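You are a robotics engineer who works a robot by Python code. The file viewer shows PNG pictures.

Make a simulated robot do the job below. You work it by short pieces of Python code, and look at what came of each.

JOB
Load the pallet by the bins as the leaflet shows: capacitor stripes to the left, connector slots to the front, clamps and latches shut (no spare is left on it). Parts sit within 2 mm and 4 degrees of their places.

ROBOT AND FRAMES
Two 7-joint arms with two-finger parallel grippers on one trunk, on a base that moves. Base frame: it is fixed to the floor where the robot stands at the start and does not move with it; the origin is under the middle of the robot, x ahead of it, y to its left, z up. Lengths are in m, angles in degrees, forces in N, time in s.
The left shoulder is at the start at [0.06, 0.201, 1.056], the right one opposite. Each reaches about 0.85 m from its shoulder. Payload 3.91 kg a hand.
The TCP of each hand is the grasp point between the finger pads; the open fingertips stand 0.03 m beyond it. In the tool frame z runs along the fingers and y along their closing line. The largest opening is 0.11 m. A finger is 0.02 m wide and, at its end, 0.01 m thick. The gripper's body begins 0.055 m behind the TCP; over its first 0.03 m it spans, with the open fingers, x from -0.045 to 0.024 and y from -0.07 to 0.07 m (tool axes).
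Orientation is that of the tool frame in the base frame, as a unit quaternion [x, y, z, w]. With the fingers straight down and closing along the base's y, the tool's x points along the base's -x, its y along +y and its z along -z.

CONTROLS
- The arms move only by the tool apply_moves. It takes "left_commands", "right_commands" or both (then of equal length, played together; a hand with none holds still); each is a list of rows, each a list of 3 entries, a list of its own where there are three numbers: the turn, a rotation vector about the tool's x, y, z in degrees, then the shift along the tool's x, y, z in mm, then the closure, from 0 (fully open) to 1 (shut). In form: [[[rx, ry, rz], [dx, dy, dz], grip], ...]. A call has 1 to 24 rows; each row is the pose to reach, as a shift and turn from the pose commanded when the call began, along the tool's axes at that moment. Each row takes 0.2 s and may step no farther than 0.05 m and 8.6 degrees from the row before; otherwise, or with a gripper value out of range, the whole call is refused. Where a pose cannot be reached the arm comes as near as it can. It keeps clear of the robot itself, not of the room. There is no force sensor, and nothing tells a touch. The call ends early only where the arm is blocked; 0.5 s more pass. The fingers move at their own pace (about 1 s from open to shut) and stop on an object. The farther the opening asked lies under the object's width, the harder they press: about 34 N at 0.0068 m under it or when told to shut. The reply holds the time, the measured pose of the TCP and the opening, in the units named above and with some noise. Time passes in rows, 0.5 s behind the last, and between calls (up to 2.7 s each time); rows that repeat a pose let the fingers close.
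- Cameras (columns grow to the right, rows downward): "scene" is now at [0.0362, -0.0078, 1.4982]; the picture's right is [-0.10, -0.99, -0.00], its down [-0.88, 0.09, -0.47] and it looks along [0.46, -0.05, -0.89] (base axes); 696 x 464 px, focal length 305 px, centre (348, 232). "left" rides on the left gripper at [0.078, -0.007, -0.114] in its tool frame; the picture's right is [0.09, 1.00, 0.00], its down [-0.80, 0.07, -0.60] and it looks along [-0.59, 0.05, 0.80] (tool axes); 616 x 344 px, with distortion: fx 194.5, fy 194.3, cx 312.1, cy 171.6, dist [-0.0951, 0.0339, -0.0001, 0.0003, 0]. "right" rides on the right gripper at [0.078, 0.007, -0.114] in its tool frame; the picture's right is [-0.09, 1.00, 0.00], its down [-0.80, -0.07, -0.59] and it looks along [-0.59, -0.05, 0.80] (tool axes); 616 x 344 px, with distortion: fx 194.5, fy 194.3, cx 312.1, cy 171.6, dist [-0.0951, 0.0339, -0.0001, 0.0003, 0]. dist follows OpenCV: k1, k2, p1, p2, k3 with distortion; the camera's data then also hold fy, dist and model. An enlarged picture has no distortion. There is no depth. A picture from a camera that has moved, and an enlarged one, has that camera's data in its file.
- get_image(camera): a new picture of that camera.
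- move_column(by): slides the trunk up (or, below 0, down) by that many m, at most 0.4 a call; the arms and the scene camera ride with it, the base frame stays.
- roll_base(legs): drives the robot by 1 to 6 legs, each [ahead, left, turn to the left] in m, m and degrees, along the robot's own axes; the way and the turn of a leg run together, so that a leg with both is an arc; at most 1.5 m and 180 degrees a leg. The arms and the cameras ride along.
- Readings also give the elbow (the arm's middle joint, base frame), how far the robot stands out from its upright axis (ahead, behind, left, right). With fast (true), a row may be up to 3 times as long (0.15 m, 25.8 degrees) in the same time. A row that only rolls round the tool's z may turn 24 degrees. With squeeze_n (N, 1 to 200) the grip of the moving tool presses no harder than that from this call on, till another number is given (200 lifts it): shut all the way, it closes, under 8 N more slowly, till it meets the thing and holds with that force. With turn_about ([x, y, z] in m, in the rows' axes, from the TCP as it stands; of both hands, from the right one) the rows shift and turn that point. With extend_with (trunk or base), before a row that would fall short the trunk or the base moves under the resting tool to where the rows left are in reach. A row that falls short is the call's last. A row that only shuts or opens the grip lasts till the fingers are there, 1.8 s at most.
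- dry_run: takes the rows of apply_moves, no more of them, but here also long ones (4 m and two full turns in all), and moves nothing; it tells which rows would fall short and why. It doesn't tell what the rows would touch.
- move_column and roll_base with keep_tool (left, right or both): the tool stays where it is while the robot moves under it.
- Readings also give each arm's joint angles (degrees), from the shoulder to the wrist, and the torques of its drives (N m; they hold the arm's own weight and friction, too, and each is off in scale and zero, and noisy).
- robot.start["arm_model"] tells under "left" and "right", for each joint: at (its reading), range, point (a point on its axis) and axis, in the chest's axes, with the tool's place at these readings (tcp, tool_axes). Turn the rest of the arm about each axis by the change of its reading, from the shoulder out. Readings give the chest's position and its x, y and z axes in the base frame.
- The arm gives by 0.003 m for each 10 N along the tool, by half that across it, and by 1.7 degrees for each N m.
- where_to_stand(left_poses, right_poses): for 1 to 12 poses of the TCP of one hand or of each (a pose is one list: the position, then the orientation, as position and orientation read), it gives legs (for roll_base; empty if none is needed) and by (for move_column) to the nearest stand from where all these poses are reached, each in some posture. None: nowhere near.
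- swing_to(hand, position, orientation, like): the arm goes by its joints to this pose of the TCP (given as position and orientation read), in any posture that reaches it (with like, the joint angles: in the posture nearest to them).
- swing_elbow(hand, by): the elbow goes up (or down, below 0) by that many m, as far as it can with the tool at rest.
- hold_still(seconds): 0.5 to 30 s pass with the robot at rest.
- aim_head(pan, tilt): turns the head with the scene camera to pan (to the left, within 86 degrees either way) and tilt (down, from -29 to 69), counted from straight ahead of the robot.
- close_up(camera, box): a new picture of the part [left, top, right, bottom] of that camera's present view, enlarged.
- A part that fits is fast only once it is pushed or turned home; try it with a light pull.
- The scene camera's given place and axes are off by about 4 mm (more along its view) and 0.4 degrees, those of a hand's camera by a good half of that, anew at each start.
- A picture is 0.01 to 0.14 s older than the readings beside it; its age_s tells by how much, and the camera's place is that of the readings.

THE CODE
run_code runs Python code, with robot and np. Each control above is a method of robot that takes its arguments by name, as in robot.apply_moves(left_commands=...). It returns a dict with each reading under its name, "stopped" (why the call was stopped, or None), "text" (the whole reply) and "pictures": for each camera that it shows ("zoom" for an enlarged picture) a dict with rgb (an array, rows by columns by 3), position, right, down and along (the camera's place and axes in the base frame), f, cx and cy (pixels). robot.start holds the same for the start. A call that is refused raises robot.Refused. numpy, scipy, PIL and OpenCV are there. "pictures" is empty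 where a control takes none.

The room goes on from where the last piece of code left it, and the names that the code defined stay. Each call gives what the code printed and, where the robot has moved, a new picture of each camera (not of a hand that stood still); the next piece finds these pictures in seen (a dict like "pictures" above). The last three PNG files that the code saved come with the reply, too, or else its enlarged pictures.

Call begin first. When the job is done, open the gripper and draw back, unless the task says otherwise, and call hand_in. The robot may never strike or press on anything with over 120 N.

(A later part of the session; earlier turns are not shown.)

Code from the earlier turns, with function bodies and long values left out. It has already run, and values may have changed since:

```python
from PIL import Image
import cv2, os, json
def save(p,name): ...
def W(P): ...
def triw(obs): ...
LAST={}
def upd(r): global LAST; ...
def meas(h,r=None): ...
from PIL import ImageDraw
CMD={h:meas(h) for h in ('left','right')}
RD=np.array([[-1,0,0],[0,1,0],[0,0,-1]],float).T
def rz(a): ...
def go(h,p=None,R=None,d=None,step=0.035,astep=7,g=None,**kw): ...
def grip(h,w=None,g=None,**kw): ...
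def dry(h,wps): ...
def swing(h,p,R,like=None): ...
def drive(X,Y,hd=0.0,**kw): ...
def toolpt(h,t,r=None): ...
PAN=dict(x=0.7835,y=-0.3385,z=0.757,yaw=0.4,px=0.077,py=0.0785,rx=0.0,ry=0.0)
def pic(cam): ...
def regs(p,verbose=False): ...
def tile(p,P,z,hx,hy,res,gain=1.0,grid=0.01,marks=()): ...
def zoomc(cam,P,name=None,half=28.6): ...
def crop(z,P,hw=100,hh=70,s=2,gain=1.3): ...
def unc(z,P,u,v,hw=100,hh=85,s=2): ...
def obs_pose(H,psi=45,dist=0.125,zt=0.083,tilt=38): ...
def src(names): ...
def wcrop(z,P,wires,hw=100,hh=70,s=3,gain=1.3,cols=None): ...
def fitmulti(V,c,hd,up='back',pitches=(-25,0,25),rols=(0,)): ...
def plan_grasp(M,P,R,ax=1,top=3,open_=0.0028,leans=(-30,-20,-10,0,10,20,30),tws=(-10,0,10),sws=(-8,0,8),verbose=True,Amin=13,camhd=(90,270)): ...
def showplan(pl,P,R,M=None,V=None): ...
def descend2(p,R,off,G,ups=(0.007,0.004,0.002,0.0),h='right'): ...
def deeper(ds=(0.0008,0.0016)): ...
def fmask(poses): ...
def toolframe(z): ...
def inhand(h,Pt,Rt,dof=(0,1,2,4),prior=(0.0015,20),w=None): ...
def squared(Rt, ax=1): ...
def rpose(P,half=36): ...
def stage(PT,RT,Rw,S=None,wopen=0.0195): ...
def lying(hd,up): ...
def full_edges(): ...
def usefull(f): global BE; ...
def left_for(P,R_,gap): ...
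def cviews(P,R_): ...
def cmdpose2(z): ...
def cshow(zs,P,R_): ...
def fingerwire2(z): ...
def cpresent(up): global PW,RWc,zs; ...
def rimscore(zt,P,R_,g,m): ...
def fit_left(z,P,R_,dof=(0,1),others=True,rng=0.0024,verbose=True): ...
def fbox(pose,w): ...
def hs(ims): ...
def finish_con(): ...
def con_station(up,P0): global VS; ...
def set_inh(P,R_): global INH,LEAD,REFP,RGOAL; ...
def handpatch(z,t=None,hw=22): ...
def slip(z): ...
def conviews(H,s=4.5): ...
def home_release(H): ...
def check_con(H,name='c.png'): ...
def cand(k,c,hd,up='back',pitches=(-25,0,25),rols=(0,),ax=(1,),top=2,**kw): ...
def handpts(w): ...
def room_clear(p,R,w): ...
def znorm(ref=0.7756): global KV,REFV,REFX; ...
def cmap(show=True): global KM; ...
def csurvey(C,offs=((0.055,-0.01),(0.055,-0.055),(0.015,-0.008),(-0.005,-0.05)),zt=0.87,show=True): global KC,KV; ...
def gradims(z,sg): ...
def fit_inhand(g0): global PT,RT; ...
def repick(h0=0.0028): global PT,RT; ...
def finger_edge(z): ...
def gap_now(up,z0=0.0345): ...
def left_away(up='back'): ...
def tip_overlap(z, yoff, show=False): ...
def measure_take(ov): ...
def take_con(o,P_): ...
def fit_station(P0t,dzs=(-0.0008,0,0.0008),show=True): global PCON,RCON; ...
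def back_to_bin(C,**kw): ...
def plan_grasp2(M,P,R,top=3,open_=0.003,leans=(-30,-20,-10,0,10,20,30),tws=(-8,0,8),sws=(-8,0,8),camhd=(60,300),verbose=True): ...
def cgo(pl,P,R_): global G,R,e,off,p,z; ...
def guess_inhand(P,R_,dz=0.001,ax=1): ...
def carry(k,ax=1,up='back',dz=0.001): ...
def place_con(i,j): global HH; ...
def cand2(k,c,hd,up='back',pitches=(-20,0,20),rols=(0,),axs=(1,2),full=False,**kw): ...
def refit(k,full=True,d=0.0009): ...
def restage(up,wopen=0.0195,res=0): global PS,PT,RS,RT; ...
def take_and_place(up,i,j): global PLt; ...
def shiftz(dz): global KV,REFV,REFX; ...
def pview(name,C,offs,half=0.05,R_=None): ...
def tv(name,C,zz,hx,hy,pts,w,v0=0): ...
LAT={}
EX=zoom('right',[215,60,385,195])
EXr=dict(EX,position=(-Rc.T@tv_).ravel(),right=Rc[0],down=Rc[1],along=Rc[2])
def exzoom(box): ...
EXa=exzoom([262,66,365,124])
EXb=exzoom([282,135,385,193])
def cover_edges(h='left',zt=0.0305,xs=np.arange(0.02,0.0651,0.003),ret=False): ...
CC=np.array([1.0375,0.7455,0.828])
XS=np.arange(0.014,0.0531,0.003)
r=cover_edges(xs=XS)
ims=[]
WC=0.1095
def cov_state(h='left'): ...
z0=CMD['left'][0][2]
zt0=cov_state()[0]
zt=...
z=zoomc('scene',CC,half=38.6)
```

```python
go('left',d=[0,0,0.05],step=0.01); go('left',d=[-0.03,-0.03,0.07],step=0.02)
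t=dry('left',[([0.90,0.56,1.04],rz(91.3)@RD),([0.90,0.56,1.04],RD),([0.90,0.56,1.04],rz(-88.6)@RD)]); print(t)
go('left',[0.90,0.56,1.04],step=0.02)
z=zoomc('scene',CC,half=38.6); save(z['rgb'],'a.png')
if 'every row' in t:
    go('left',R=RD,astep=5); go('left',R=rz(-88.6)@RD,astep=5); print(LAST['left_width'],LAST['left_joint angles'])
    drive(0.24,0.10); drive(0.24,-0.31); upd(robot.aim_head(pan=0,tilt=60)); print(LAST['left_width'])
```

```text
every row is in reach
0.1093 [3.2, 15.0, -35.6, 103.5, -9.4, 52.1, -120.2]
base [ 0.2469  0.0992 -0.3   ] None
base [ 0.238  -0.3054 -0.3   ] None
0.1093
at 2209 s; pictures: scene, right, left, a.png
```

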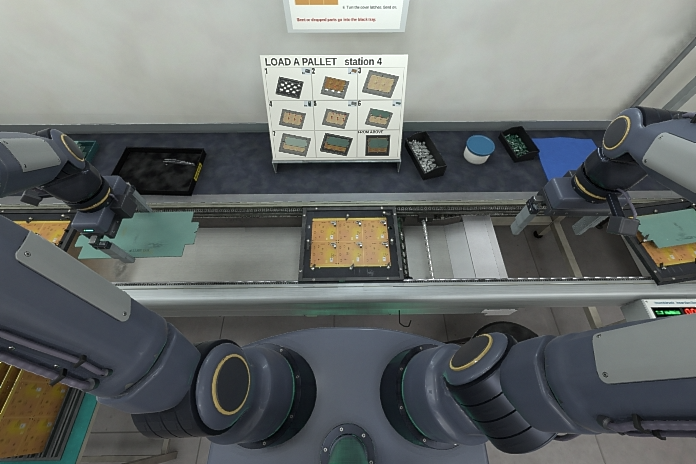

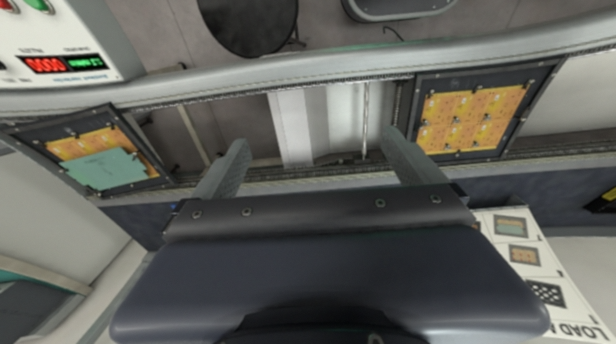

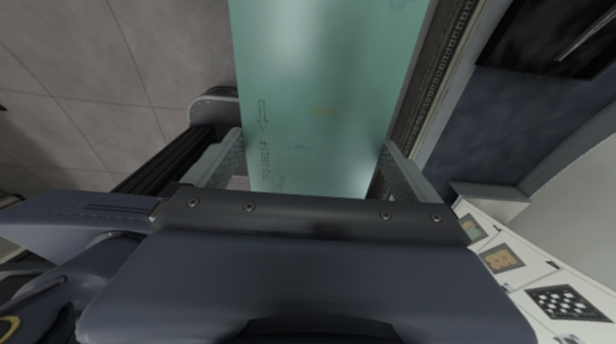

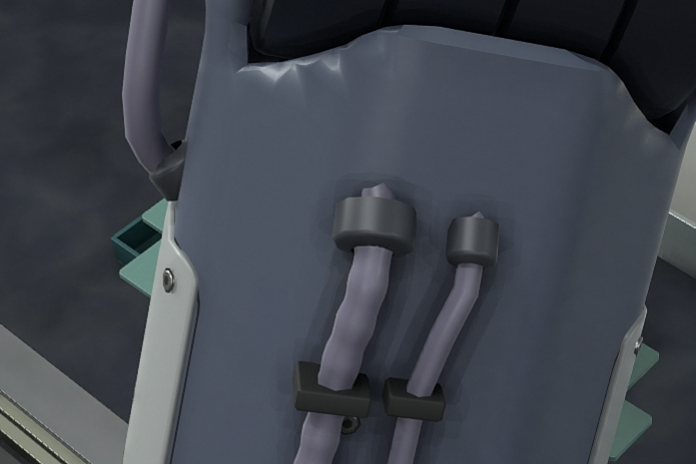

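```python
ps=pic('scene'); pl=pic('left'); pr=pic('right')
save(ps['rgb'],'s.png'); save(pl['rgb'][::-1,::-1],'l.png'); save(pr['rgb'][::-1,::-1],'r.png')
print(cov_state(), meas('left'))
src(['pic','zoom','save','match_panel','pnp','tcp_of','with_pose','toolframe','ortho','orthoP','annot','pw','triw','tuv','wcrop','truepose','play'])
```

```text
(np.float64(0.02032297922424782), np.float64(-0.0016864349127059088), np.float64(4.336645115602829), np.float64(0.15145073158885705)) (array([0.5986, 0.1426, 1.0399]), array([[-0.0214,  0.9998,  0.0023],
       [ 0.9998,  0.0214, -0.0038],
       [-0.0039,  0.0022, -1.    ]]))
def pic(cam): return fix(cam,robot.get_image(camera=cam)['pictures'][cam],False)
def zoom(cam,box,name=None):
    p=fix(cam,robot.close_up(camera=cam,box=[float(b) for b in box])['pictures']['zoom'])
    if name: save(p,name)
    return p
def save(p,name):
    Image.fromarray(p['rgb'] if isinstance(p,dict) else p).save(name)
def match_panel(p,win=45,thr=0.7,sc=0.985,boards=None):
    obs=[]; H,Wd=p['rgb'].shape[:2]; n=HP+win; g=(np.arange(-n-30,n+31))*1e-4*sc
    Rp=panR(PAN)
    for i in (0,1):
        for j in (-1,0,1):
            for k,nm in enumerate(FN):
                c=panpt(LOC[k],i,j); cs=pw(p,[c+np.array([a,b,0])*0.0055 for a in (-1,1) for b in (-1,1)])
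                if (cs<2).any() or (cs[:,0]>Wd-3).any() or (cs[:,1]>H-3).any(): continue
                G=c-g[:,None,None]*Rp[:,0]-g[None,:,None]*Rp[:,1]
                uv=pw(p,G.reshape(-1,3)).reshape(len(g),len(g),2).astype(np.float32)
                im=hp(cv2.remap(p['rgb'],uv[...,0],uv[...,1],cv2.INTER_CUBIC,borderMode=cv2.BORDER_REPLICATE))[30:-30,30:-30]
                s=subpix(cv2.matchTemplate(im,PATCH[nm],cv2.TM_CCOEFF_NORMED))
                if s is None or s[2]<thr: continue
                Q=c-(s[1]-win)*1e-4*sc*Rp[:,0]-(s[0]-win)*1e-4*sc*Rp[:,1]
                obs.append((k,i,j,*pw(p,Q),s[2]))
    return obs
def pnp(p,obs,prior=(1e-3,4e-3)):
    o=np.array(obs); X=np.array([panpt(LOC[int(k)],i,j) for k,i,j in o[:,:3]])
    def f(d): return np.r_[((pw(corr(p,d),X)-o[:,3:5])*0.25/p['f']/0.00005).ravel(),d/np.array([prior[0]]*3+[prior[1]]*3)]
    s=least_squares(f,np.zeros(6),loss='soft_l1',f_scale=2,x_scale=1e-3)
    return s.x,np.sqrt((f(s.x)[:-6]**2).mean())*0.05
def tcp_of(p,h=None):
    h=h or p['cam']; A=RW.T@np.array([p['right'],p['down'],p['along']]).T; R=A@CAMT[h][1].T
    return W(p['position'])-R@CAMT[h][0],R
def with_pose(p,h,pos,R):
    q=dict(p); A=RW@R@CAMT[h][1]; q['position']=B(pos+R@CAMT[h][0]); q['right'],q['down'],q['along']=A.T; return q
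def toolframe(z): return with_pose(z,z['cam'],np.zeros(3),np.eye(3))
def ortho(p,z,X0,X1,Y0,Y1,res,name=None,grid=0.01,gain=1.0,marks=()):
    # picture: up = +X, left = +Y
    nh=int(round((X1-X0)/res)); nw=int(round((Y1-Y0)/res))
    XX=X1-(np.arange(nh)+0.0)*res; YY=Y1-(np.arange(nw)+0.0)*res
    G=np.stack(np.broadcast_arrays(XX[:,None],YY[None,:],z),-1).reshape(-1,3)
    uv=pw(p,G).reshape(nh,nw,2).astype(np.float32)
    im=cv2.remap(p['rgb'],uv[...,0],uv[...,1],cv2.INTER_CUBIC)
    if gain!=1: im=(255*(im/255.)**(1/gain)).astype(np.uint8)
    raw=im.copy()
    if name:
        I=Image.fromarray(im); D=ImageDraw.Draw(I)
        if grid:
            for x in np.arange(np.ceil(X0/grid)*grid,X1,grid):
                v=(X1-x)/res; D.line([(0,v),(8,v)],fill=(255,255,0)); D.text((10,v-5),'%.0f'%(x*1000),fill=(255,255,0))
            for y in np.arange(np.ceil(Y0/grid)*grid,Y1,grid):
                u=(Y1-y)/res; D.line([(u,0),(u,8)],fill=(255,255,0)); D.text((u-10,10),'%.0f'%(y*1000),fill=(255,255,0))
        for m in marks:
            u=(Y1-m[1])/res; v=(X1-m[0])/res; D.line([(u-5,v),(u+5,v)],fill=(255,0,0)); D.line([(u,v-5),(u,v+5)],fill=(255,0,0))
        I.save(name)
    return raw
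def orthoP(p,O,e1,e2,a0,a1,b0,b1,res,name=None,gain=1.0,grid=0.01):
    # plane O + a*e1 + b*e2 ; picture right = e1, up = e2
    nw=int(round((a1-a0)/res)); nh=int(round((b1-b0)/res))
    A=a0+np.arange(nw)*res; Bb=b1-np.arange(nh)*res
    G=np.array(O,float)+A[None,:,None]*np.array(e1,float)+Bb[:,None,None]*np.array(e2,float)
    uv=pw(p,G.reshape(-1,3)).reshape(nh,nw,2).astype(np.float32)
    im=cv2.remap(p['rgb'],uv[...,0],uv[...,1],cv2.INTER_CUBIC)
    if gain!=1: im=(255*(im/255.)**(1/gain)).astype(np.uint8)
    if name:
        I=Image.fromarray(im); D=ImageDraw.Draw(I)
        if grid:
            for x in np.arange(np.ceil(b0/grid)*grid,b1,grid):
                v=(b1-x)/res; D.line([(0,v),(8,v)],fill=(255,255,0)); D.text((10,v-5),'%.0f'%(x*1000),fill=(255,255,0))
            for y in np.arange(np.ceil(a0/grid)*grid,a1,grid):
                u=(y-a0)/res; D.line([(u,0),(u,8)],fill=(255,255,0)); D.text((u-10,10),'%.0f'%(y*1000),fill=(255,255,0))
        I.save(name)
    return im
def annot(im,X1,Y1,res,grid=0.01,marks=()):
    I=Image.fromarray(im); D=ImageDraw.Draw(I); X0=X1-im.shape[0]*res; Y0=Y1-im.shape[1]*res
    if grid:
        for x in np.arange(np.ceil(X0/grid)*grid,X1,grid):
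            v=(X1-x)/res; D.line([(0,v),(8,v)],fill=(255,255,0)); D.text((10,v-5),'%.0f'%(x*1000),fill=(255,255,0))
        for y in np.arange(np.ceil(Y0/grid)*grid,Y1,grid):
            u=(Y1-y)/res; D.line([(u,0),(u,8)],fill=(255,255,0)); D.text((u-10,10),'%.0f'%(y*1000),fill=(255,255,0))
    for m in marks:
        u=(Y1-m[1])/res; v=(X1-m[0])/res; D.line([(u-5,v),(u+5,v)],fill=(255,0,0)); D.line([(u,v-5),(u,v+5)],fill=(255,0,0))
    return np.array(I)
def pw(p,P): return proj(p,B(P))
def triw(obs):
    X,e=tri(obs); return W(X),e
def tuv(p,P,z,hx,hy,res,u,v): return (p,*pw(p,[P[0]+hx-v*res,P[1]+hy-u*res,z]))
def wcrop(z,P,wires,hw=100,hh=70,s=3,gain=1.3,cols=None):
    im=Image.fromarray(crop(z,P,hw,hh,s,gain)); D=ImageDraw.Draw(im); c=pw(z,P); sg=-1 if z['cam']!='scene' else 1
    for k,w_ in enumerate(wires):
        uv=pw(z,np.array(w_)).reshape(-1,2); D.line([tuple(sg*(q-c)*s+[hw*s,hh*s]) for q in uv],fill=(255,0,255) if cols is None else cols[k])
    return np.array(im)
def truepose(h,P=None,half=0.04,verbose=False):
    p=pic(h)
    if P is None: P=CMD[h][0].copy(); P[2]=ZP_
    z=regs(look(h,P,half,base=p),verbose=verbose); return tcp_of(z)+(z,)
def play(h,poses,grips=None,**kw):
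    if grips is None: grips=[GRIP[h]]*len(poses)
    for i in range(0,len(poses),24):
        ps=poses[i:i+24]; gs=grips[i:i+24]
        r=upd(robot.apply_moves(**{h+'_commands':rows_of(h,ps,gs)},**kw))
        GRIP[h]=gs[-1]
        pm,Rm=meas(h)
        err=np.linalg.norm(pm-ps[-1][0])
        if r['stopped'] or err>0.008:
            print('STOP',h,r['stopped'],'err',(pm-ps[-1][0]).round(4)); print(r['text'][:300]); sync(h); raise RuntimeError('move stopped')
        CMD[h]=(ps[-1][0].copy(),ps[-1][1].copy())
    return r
at 2209 s; pictures: s.png, l.png, r.png
```

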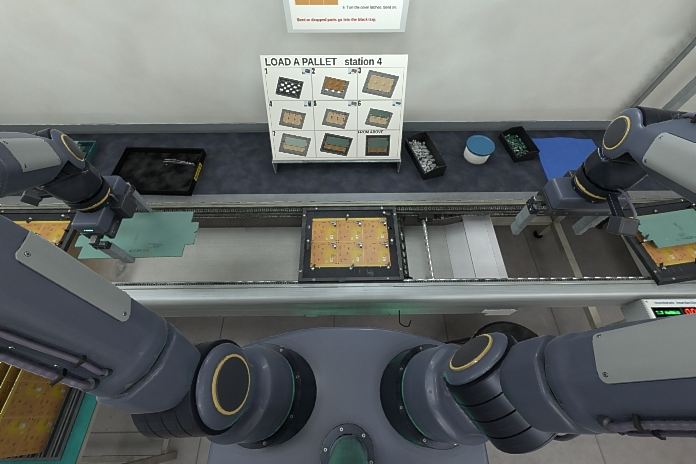

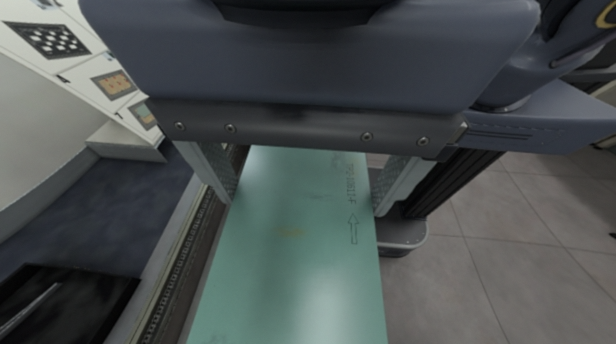

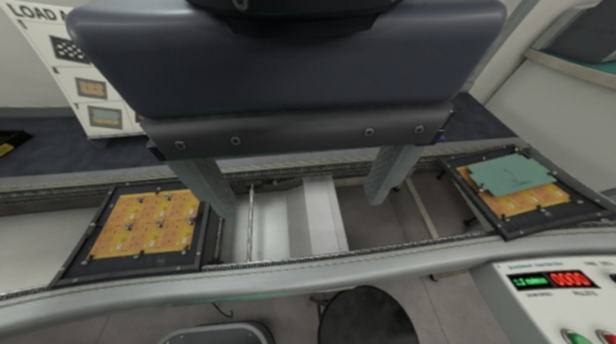

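```python
z=regs(zoomc('scene',[0.715,-0.315,0.76],half=42),verbose=True)
res=0.00025; P=[0.715,-0.315]; hx,hy=0.135,0.16
im=tile(z,P,0.767,hx,hy,res,gain=1.3)
I=Image.fromarray(im); D=ImageDraw.Draw(I)
def uv_(X,Y): return ((P[1]+hy-Y)/res,(P[0]+hx-X)/res)
for s in (1,-1):
    x0=0.740+s*0.055; x1=0.740+s*0.067
    D.line([uv_(x0,-0.3165),uv_(x1,-0.3165),uv_(x1,-0.3365),uv_(x0,-0.3365),uv_(x0,-0.3165)],fill=(0,255,255))
D.line([uv_(0.683,-0.2213),uv_(0.7918,-0.2213),uv_(0.7972,-0.432),uv_(0.6877,-0.432),uv_(0.683,-0.2213)],fill=(0,255,0))
I.save('a.png')
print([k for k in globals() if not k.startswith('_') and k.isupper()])
```

```text
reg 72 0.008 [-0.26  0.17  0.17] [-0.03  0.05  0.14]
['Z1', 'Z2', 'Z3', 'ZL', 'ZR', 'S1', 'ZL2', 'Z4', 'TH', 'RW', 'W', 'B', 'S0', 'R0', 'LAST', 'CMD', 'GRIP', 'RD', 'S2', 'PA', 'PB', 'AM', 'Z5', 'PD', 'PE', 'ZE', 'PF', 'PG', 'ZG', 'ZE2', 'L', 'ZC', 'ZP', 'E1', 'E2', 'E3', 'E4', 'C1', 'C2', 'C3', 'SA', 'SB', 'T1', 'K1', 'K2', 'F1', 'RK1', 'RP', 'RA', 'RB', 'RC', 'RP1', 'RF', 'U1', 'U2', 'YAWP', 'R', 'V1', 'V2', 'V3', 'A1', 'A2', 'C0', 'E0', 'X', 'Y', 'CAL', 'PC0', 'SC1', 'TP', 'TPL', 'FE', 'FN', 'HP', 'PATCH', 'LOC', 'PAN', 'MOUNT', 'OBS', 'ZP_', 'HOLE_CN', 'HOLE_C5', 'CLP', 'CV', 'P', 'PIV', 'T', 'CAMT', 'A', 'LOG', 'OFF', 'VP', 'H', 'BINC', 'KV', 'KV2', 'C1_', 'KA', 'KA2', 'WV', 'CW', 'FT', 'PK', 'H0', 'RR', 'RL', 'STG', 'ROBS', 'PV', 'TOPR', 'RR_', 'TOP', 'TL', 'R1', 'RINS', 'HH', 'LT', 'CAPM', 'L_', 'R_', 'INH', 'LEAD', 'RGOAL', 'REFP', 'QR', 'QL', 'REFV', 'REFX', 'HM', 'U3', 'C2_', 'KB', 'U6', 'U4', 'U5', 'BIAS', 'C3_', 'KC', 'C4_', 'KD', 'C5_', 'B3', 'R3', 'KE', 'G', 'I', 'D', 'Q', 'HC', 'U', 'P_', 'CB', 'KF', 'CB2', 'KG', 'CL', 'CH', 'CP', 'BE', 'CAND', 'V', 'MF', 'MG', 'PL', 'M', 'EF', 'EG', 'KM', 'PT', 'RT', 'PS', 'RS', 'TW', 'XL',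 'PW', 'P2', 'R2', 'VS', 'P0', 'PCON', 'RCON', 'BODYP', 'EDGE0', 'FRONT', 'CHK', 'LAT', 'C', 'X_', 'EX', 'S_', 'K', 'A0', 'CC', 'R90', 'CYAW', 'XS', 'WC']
at 2209 s; pictures: a.png
```

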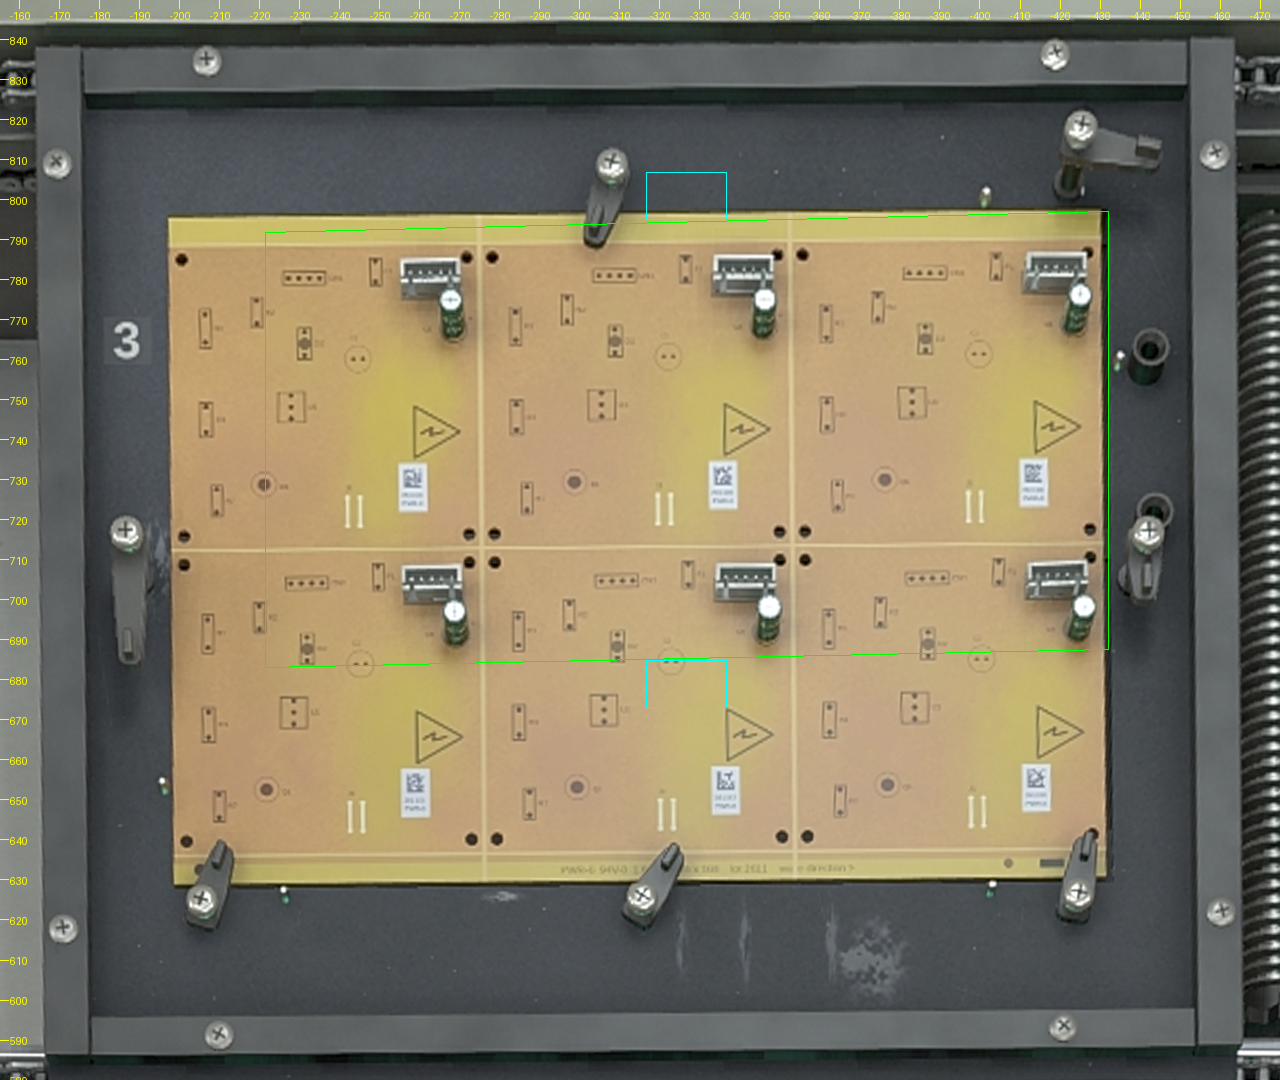

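```python
HB=np.array([0.742,-0.443,0.768])
p,R=obs_pose(HB,psi=90,dist=0.125,zt=0.083,tilt=38)
r=swing('right',p+[0,-0.04,0.13],R,like=[40,55,40,100,-45,45,-70]); print(np.round(r['right_joints']) if 'right_joints' in r else r['text'][:600])
print(dry('right',[(p,R)]))
```

```text
time: 2211.7
left_position: [0.6058, -0.107, 1.0401]
left_orientation: [0.83, 0.558, -0.001, 0.002]
left_width: 0.1093
left_joint angles: [3.5, 14.9, -35.5, 103.5, -9.0, 52.3, -120.6]
left_joint torques: [-2.79, -8.47, 1.15, -4.53, -0.02, -0.05, -0.15]
left_elbow: [0.3646, -0.1426, 1.4349]
right_position: [0.4396, -0.8522, 0.9818]
right_orientation: [-0.519, 0.79, 0.178, 0.273]
right_width: 0.1099
right_joint angles: [54.8, 53.3, 53.3, 79.6, -24.3, 69.0, -94.6]
right_joint torques: [-4.9, -16.67, 7.16, -1.23, 0.95, 0.0, 0.07]
right_elbow: [0.0993, -0.9003, 1.247]
trunk travel left (down, up): 
every row is in reach
at 2212 s; pictures: scene, right
```

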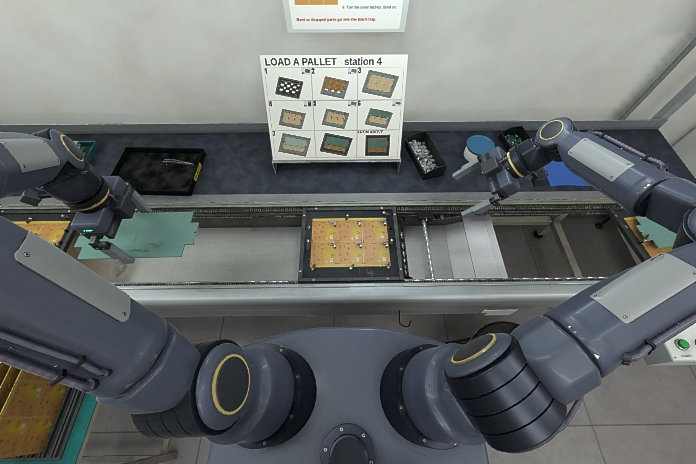

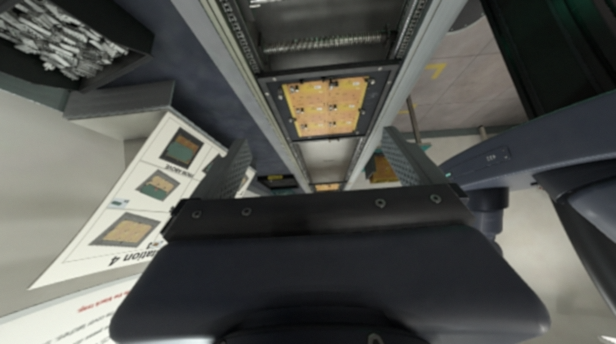

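```python
go('right',p,R,step=0.025)
RCOV=rz(-88.6)@RD
print(dry('left',[([0.74,-0.3265,0.93],RCOV),([0.74,-0.3265,0.7975],RCOV)]))
ZR0=regs(zoomc('right',HB,'r0.png',half=40),verbose=True)
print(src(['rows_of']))
```

```text
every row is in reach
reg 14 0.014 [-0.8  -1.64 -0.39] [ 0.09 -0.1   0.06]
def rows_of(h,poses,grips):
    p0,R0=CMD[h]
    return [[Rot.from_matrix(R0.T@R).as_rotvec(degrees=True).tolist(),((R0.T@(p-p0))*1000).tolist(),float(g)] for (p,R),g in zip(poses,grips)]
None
at 2214 s; pictures: scene, right, r0.png
```

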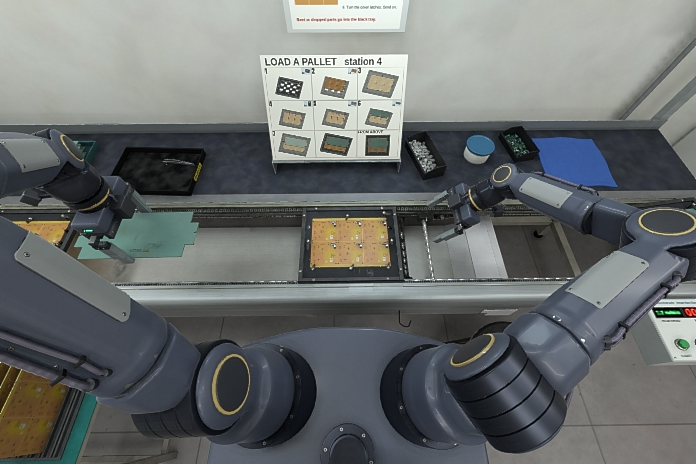

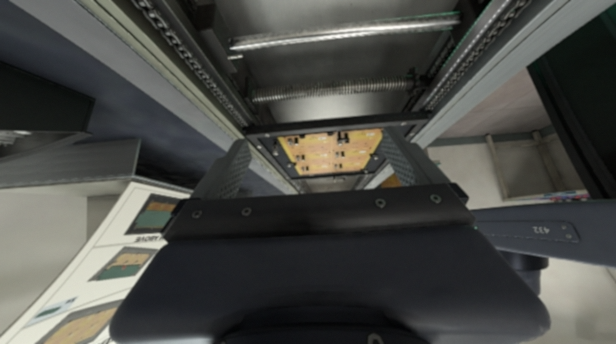

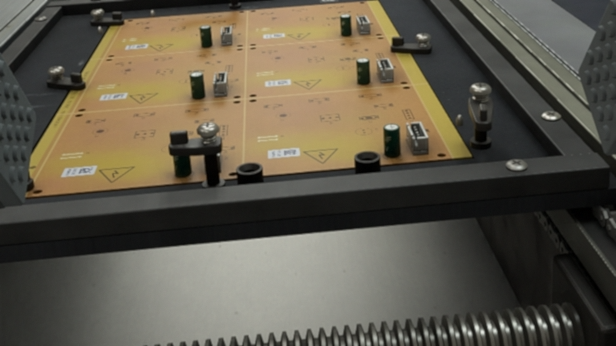

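```python
go('left',[0.74,-0.3265,0.95],RCOV,step=0.02)
go('left',[0.74,-0.3265,0.86],RCOV,step=0.012)
upd(robot.hold_still(seconds=0.5))
print(meas('left'),LAST['left_width'])
ZR1=regs(zoomc('right',[0.742,-0.443,0.80],'r0.png',half=45),verbose=True)
ZS1=regs(zoomc('scene',[0.74,-0.33,0.80],'s0.png',half=45),verbose=True)
```

```text
(array([ 0.739 , -0.3277,  0.8593]), array([[-0.0214,  0.9998,  0.0023],
       [ 0.9998,  0.0214, -0.0038],
       [-0.0039,  0.0022, -1.    ]])) 0.1093
reg 9 0.015 [-0.59 -1.5  -0.34] [-0.01 -0.1   0.07]
reg 36 0.008 [-0.36 -0.1   0.13] [-0.02  0.03  0.14]
at 2223 s; pictures: scene, left, r0.png, s0.png
```

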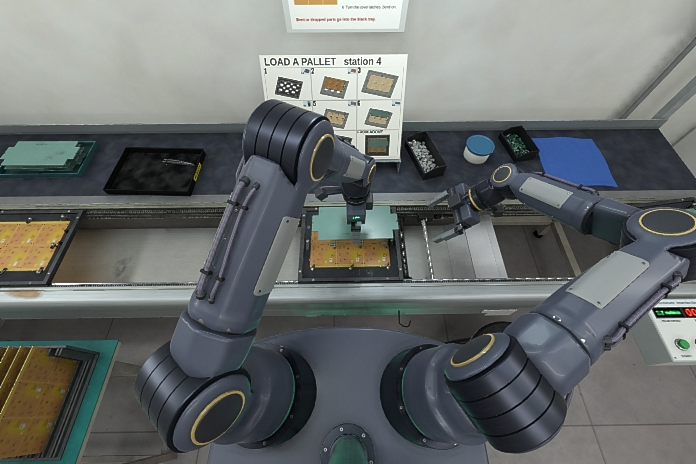

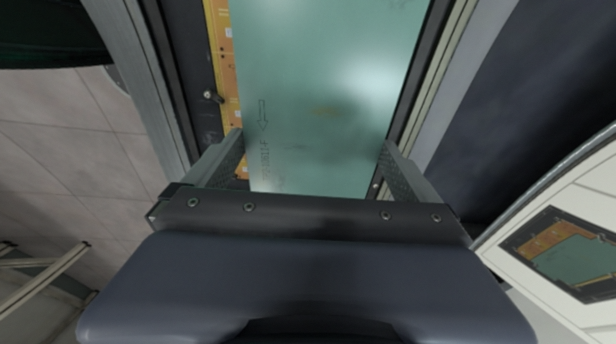

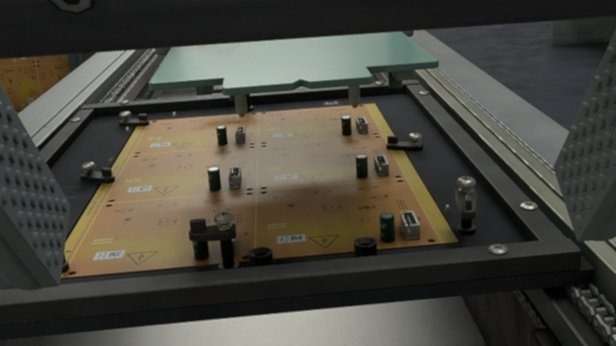

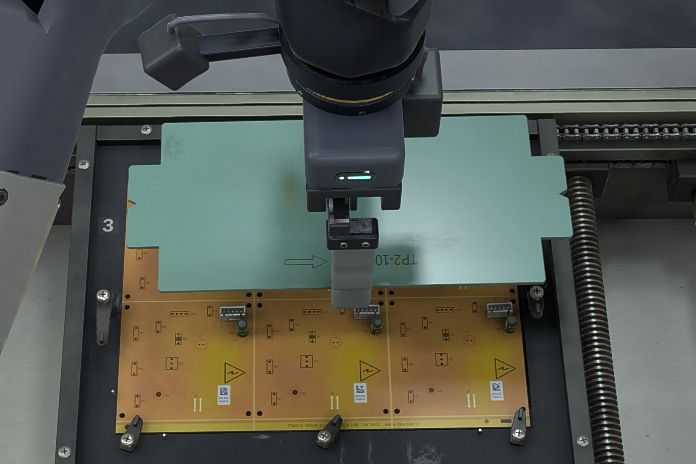

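```python
print(type(EX), EX.keys() if isinstance(EX,dict) else len(EX))
ZSr=zoomc('scene',[0.73,-0.42,0.82],half=39)
print(ZSr['f'])
ZSr=regs(ZSr,verbose=True)
zt=0.837
a=tile(ZSr,[0.74,-0.425],zt,0.07,0.04,0.00015,gain=1.3)
ZRt=regs(zoomc('right',[0.742,-0.443,0.815],half=30),verbose=True)
b=tile(ZRt,[0.74,-0.425],zt,0.07,0.04,0.00015,gain=1.3)
save(np.hstack([a,b]),'a.png')
save(cv2.resize(ZRt['rgb'][::-1,::-1],None,fx=2,fy=2,interpolation=cv2.INTER_CUBIC),'r0.png')
```

```text
<class 'dict'> dict_keys(['position', 'right', 'down', 'along', 'f', 'cx', 'cy', 'age_s', 'rgb', 'cam', 'fy'])
1812.0
reg 24 0.009 [-0.24 -0.07 -0.  ] [-0.02  0.03  0.12]
reg 13 0.014 [-0.51 -1.38 -0.24] [ 0.04 -0.11  0.07]
at 2223 s; pictures: a.png, r0.png
```

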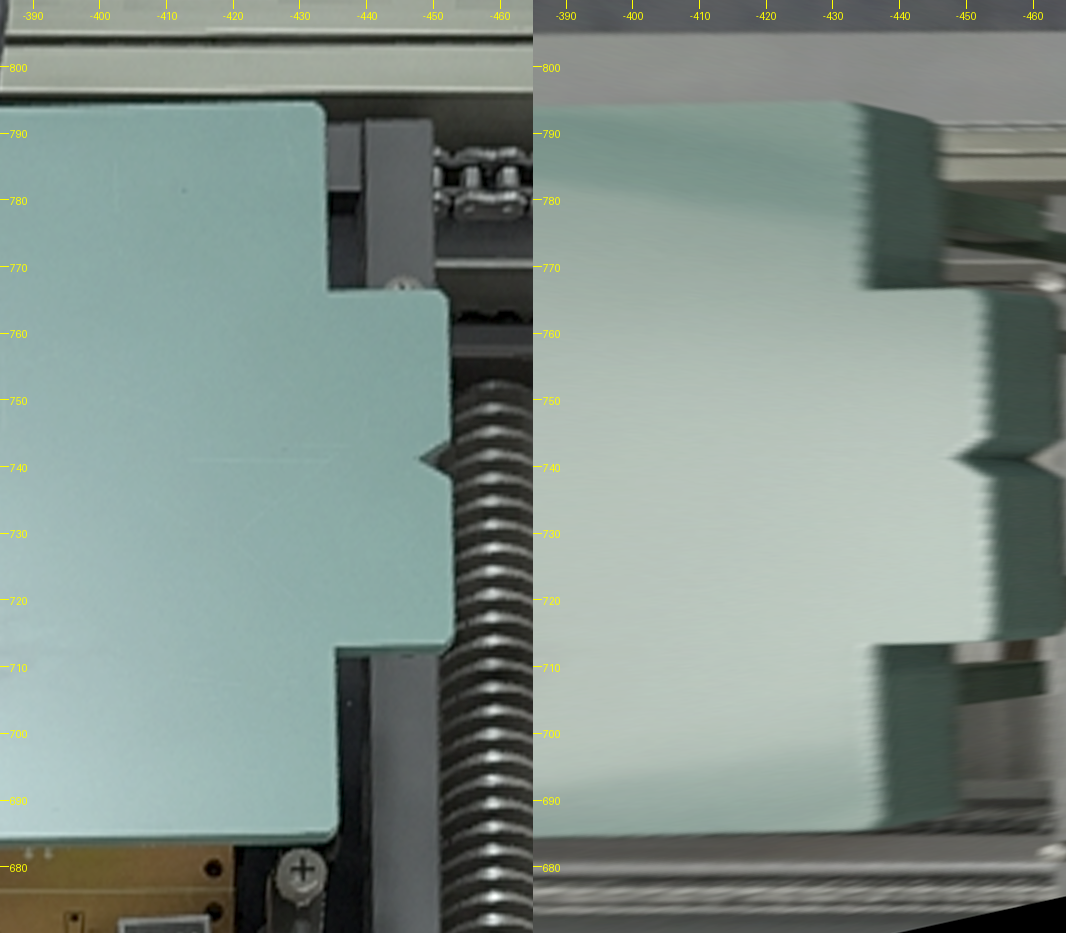

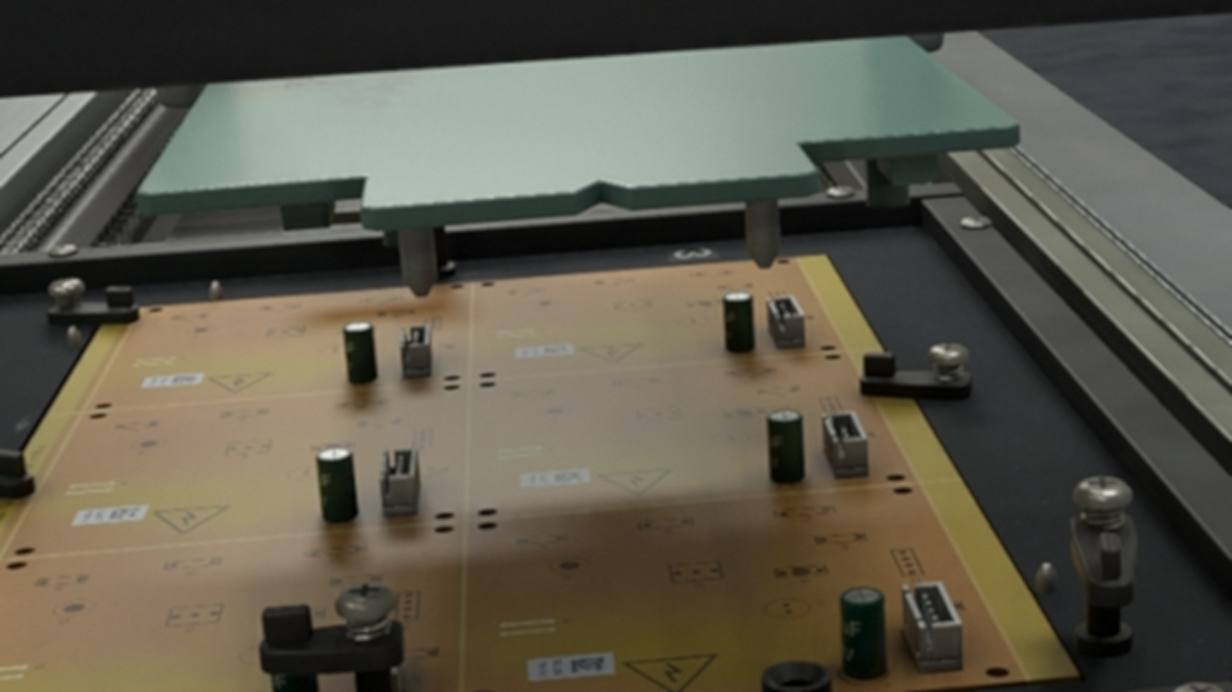

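```python
go('left',[0.7425,-0.3235,0.827],RCOV,step=0.008)
upd(robot.hold_still(seconds=0.5))
print(meas('left'),LAST['left_width'])
def cov_views(zt,name='a.png'):
    zs=regs(zoomc('scene',[0.725,-0.41,zt-0.012],half=39),verbose=True)
    zl=regs(zoomc('scene',[0.725,-0.24,zt-0.012],half=39),verbose=True)
    zr=regs(zoomc('right',[0.742,-0.443,zt-0.02],half=29),verbose=True)
    a=tile(zl,[0.74,-0.225],zt,0.07,0.03,0.00015,gain=1.3)
    b=tile(zs,[0.74,-0.43],zt,0.07,0.03,0.00015,gain=1.3)
    c=tile(zr,[0.74,-0.43],zt,0.07,0.03,0.00015,gain=1.3)
    save(np.hstack([a,b,c]),name)
    save(cv2.resize((255*(zr['rgb'][::-1,::-1]/255.)**0.7).astype(np.uint8),None,fx=2,fy=2,interpolation=cv2.INTER_CUBIC),'r0.png')
    return zs,zl,zr
CV1=cov_views(0.804)
```

```text
(array([ 0.7399, -0.3238,  0.8278]), array([[-0.0214,  0.9998,  0.0023],
       [ 0.9998,  0.0214, -0.0038],
       [-0.0039,  0.0022, -1.    ]])) 0.1093
reg 23 0.008 [-0.26 -0.13  0.03] [-0.02  0.03  0.12]
reg 30 0.008 [-0.29 -0.14  0.08] [-0.02  0.03  0.14]
reg 14 0.013 [-0.63 -1.41 -0.33] [ 0.01 -0.13  0.06]
at 2225 s; pictures: scene, left, a.png, r0.png
```

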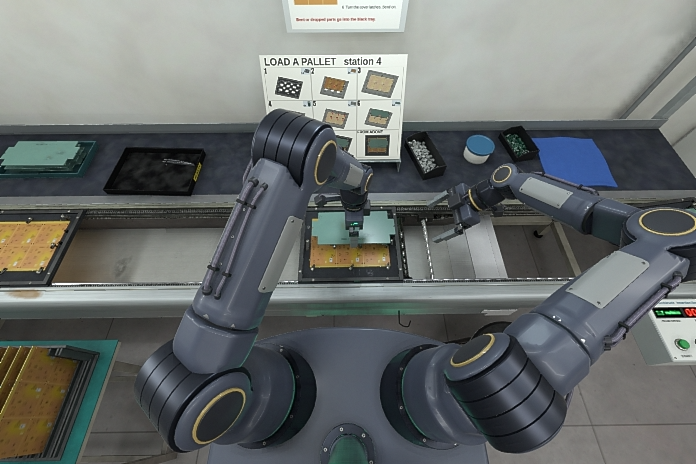

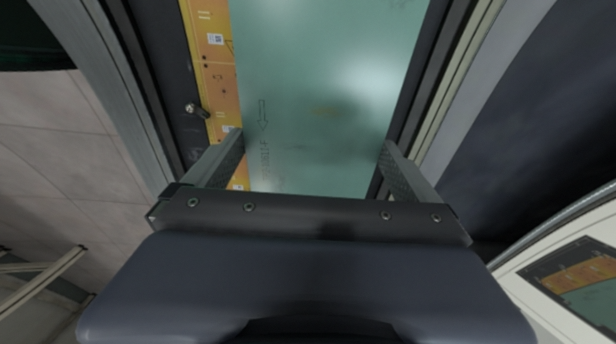

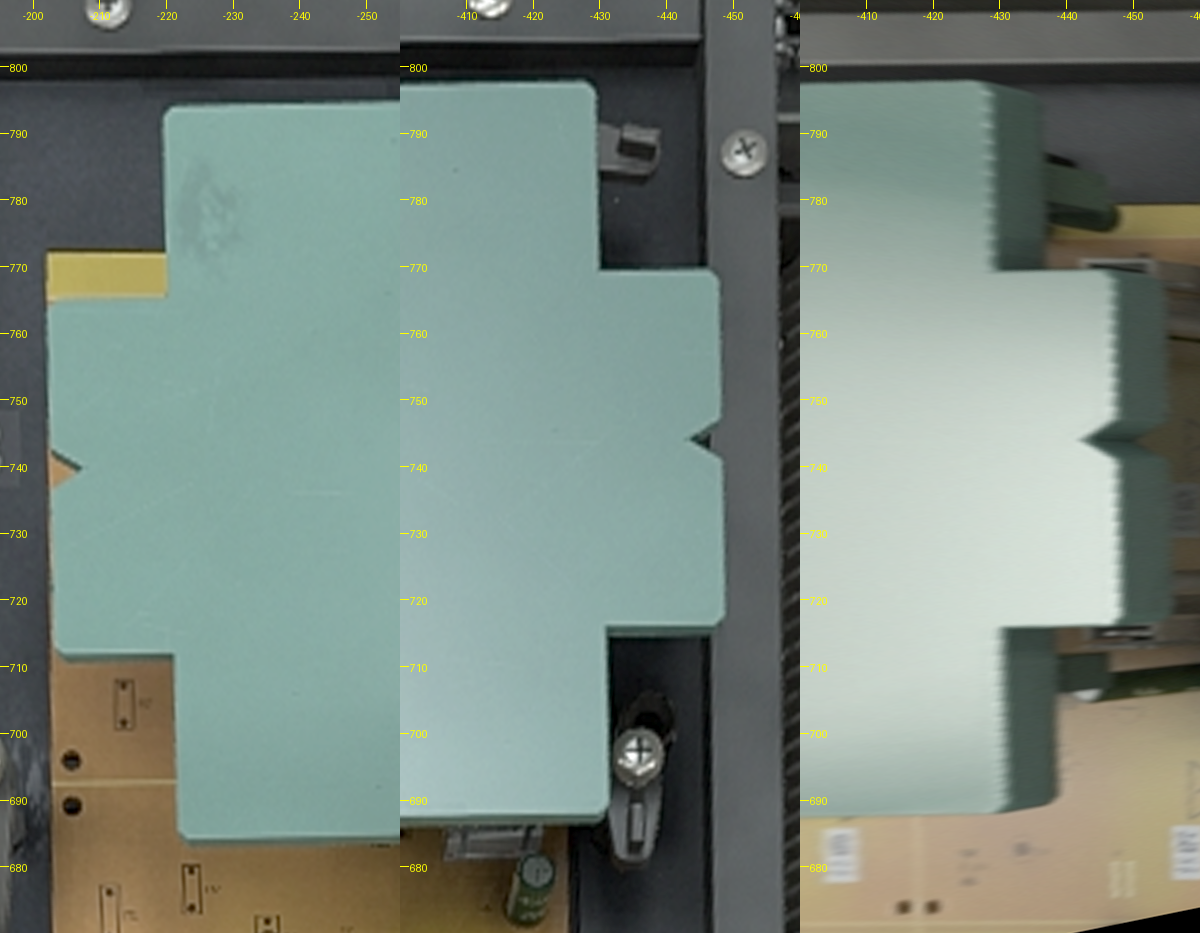

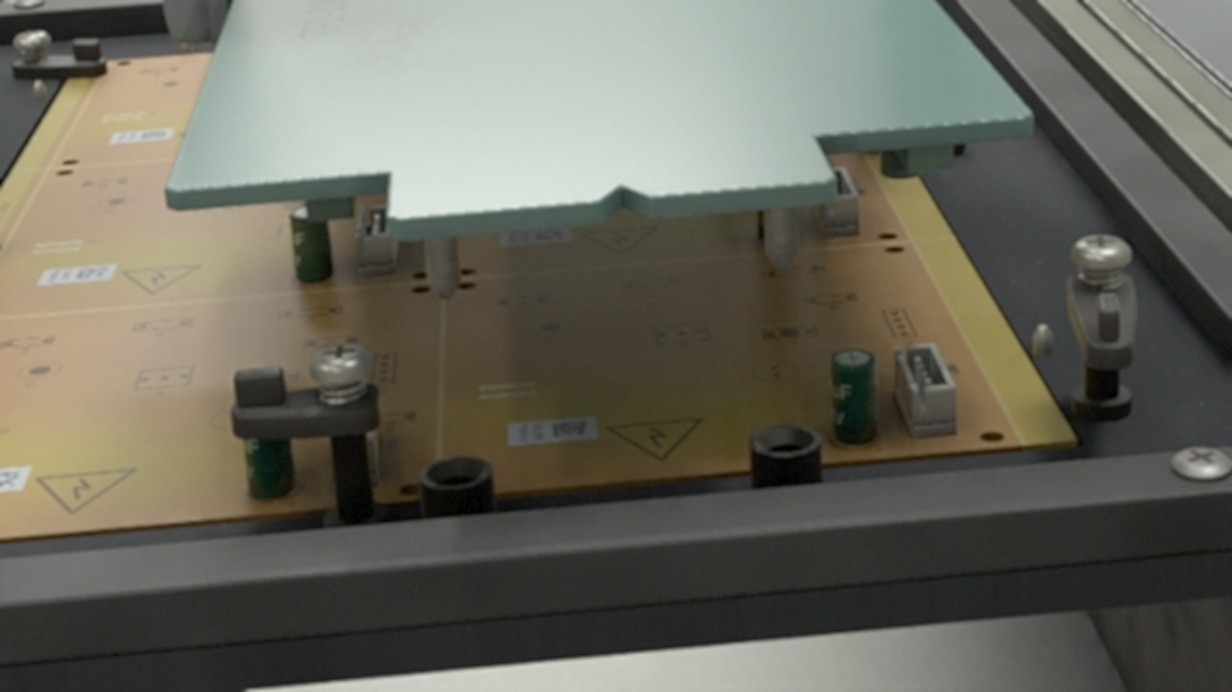

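```python
print(PAN)
VA=[regs(zoomc('right',[0.742,-0.44,0.778],half=28.7),verbose=True)]
p,R=obs_pose(HB,psi=45,dist=0.115,zt=0.07,tilt=38)
print(dry('right',[(p,R)]))
go('right',p,R,step=0.015,astep=5); upd(robot.hold_still(seconds=0.5))
VA.append(regs(zoomc('right',[0.742,-0.44,0.778],half=28.7),verbose=True))
save(cv2.resize((255*(VA[1]['rgb'][::-1,::-1]/255.)**0.7).astype(np.uint8),None,fx=2,fy=2,interpolation=cv2.INTER_CUBIC),'r0.png')
```

```text
{'x': 0.7837230824212126, 'y': -0.34068433012969546, 'z': 0.7598395529524498, 'yaw': 0.4612657708669225, 'px': 0.07696916511024536, 'py': 0.07829054281646085, 'rx': 0.0, 'ry': 0.0}
reg 13 0.014 [-0.49 -1.54 -0.05] [ 0.05 -0.1   0.08]
every row is in reach
reg 6 0.016 [-0.35 -0.32  0.14] [ 0.02 -0.04  0.02]
at 2228 s; pictures: scene, right, r0.png
```

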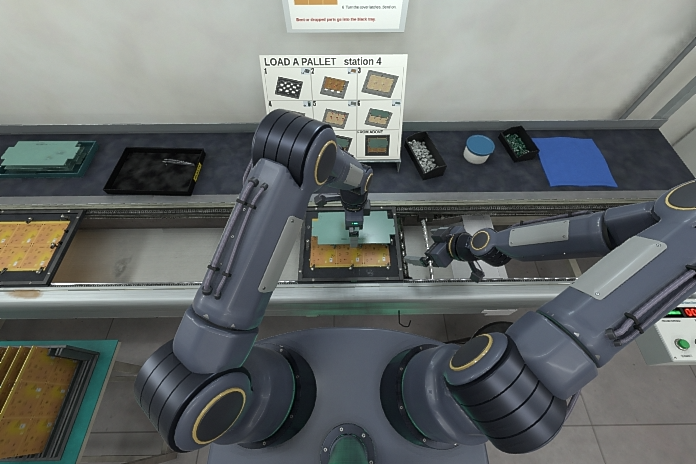

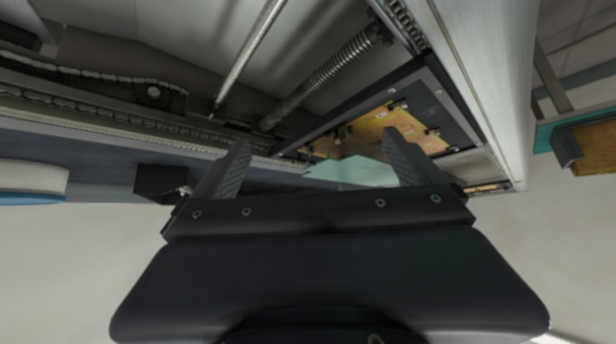

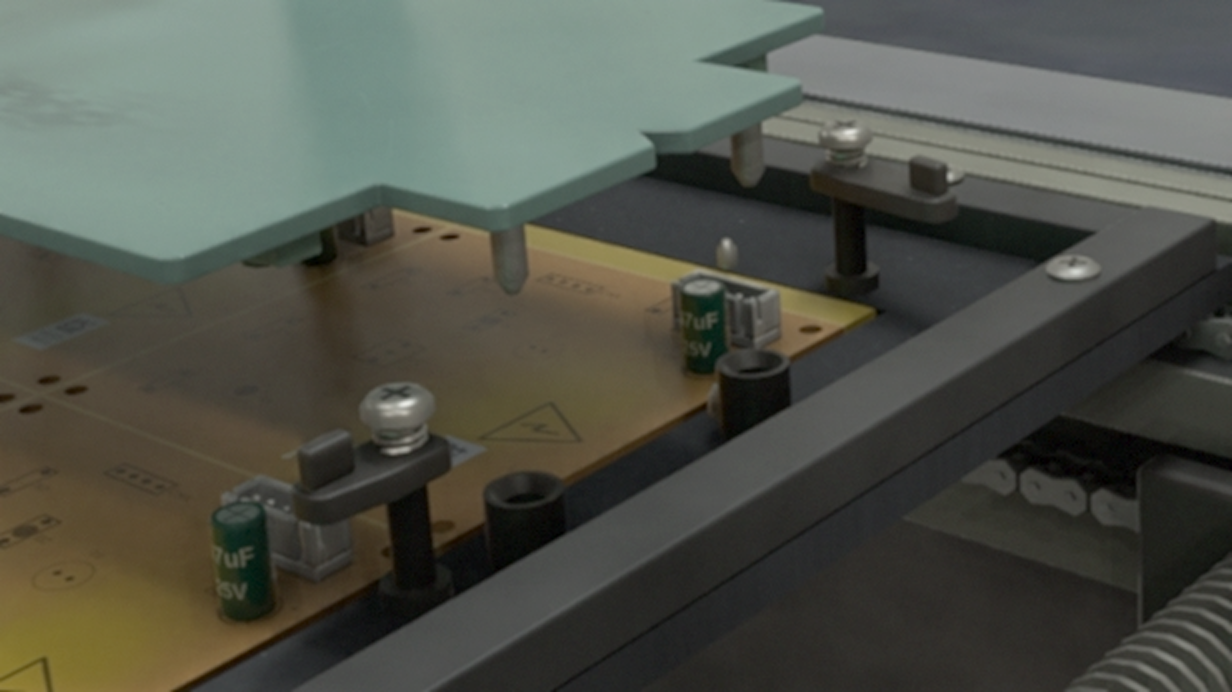

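```python
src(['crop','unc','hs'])
pts={'pF':[0.722,-0.442,0.791],'pR':[0.763,-0.441,0.791],'bF':LAT['B2'],'bR':LAT['B1']}
rows=[]
for v in VA:
    rows.append(np.hstack([crop(v,P,30,30,5,1.6) for P in pts.values()]))
save(np.vstack(rows),'a.png')
```

```text
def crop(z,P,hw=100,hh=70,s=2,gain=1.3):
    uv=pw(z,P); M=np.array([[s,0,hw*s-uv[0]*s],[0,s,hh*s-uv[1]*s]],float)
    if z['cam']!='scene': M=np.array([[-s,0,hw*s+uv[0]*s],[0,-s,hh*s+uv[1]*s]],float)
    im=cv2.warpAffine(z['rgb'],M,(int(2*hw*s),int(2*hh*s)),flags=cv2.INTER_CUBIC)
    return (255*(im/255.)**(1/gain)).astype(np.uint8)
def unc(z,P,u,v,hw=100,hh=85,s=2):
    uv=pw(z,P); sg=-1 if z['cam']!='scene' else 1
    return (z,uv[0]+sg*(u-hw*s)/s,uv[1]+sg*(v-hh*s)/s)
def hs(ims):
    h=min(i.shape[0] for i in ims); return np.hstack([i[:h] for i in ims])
at 2228 s; pictures: a.png
```

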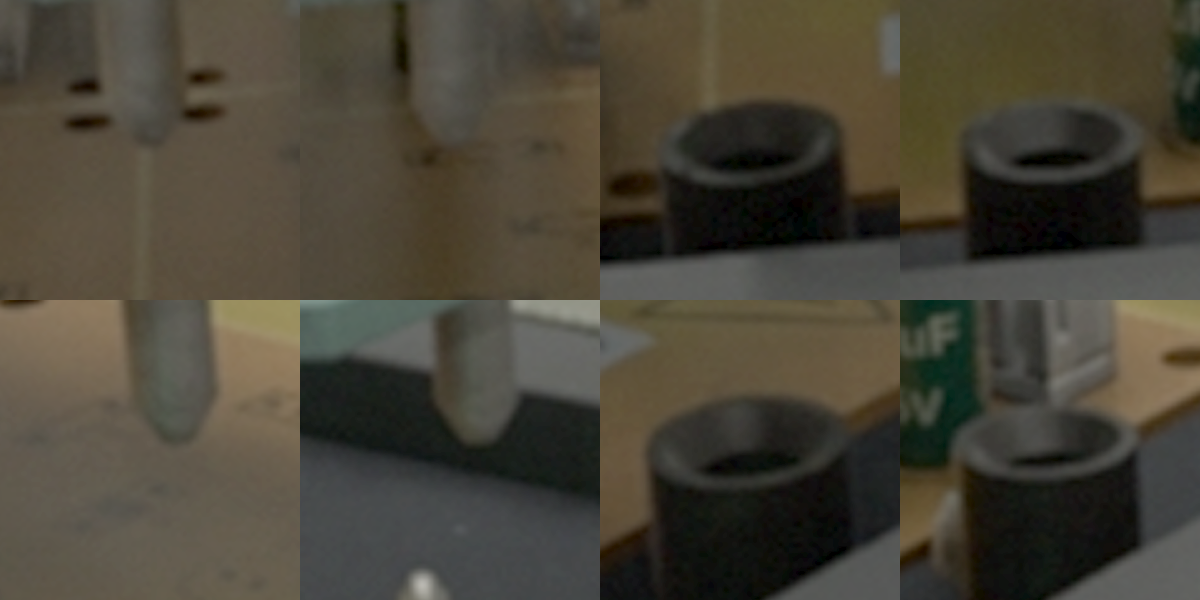

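```python
px={'pF':[(150,141),(178,138)],'pR':[(155,139),(174,140)],'bF':[(153,143),(150,141)],'bR':[(153,140),(148,141)]}
TRI={}
for k,P in pts.items():
    X_,e=triw([unc(v,P,u_,v_,30,30,5) for v,(u_,v_) in zip(VA,px[k])]); TRI[k]=X_; print(k,(X_*1000).round(2),e)
for a,b in (('pR','pF'),('bR','bF')):
    d=TRI[a]-TRI[b]; print(np.linalg.norm(d),np.degrees(np.arctan2(d[1],d[0])))
print((TRI['bF']-TRI['pF'])*1000,(TRI['bR']-TRI['pR'])*1000)
```

```text
pF [ 722.11 -443.7   792.  ] [0.0001, 0.0001]
pR [ 763.1  -442.44  791.92] [0.0002, 0.0002]
bF [ 721.54 -443.45  768.71] [0.0, 0.0]
bR [ 762.54 -442.32  768.72] [0.0, 0.0]
0.041012384316257 1.7496342075296727
0.041016083019771096 1.5767777248956714
[ -0.57     0.2447 -23.2856] [ -0.5627   0.1212 -23.1991]
at 2228 s; pictures: none, as the robot has not moved
```

```python
res=0.00025; P=[0.715,-0.315]; hx,hy=0.135,0.16
save(tile(EX,P,0.775,hx,hy,res,gain=1.3),'a.png')
save(tile(EXr,P,0.775,hx,hy,res,gain=1.3),'b.png')
for v in (EX,EXr,EXa,EXb): print(v['cam'],W(v['position']),v['f'])
```

```text
right [ 0.7347 -1.0733  1.0742] 477.5724
right [ 0.7596 -0.0834  1.0627] 477.5724
right [ 0.7596 -0.0834  1.0627] 1101.0196400000002
right [ 0.7596 -0.0834  1.0627] 1143.5706400000001
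at 2228 s; pictures: a.png, b.png
```

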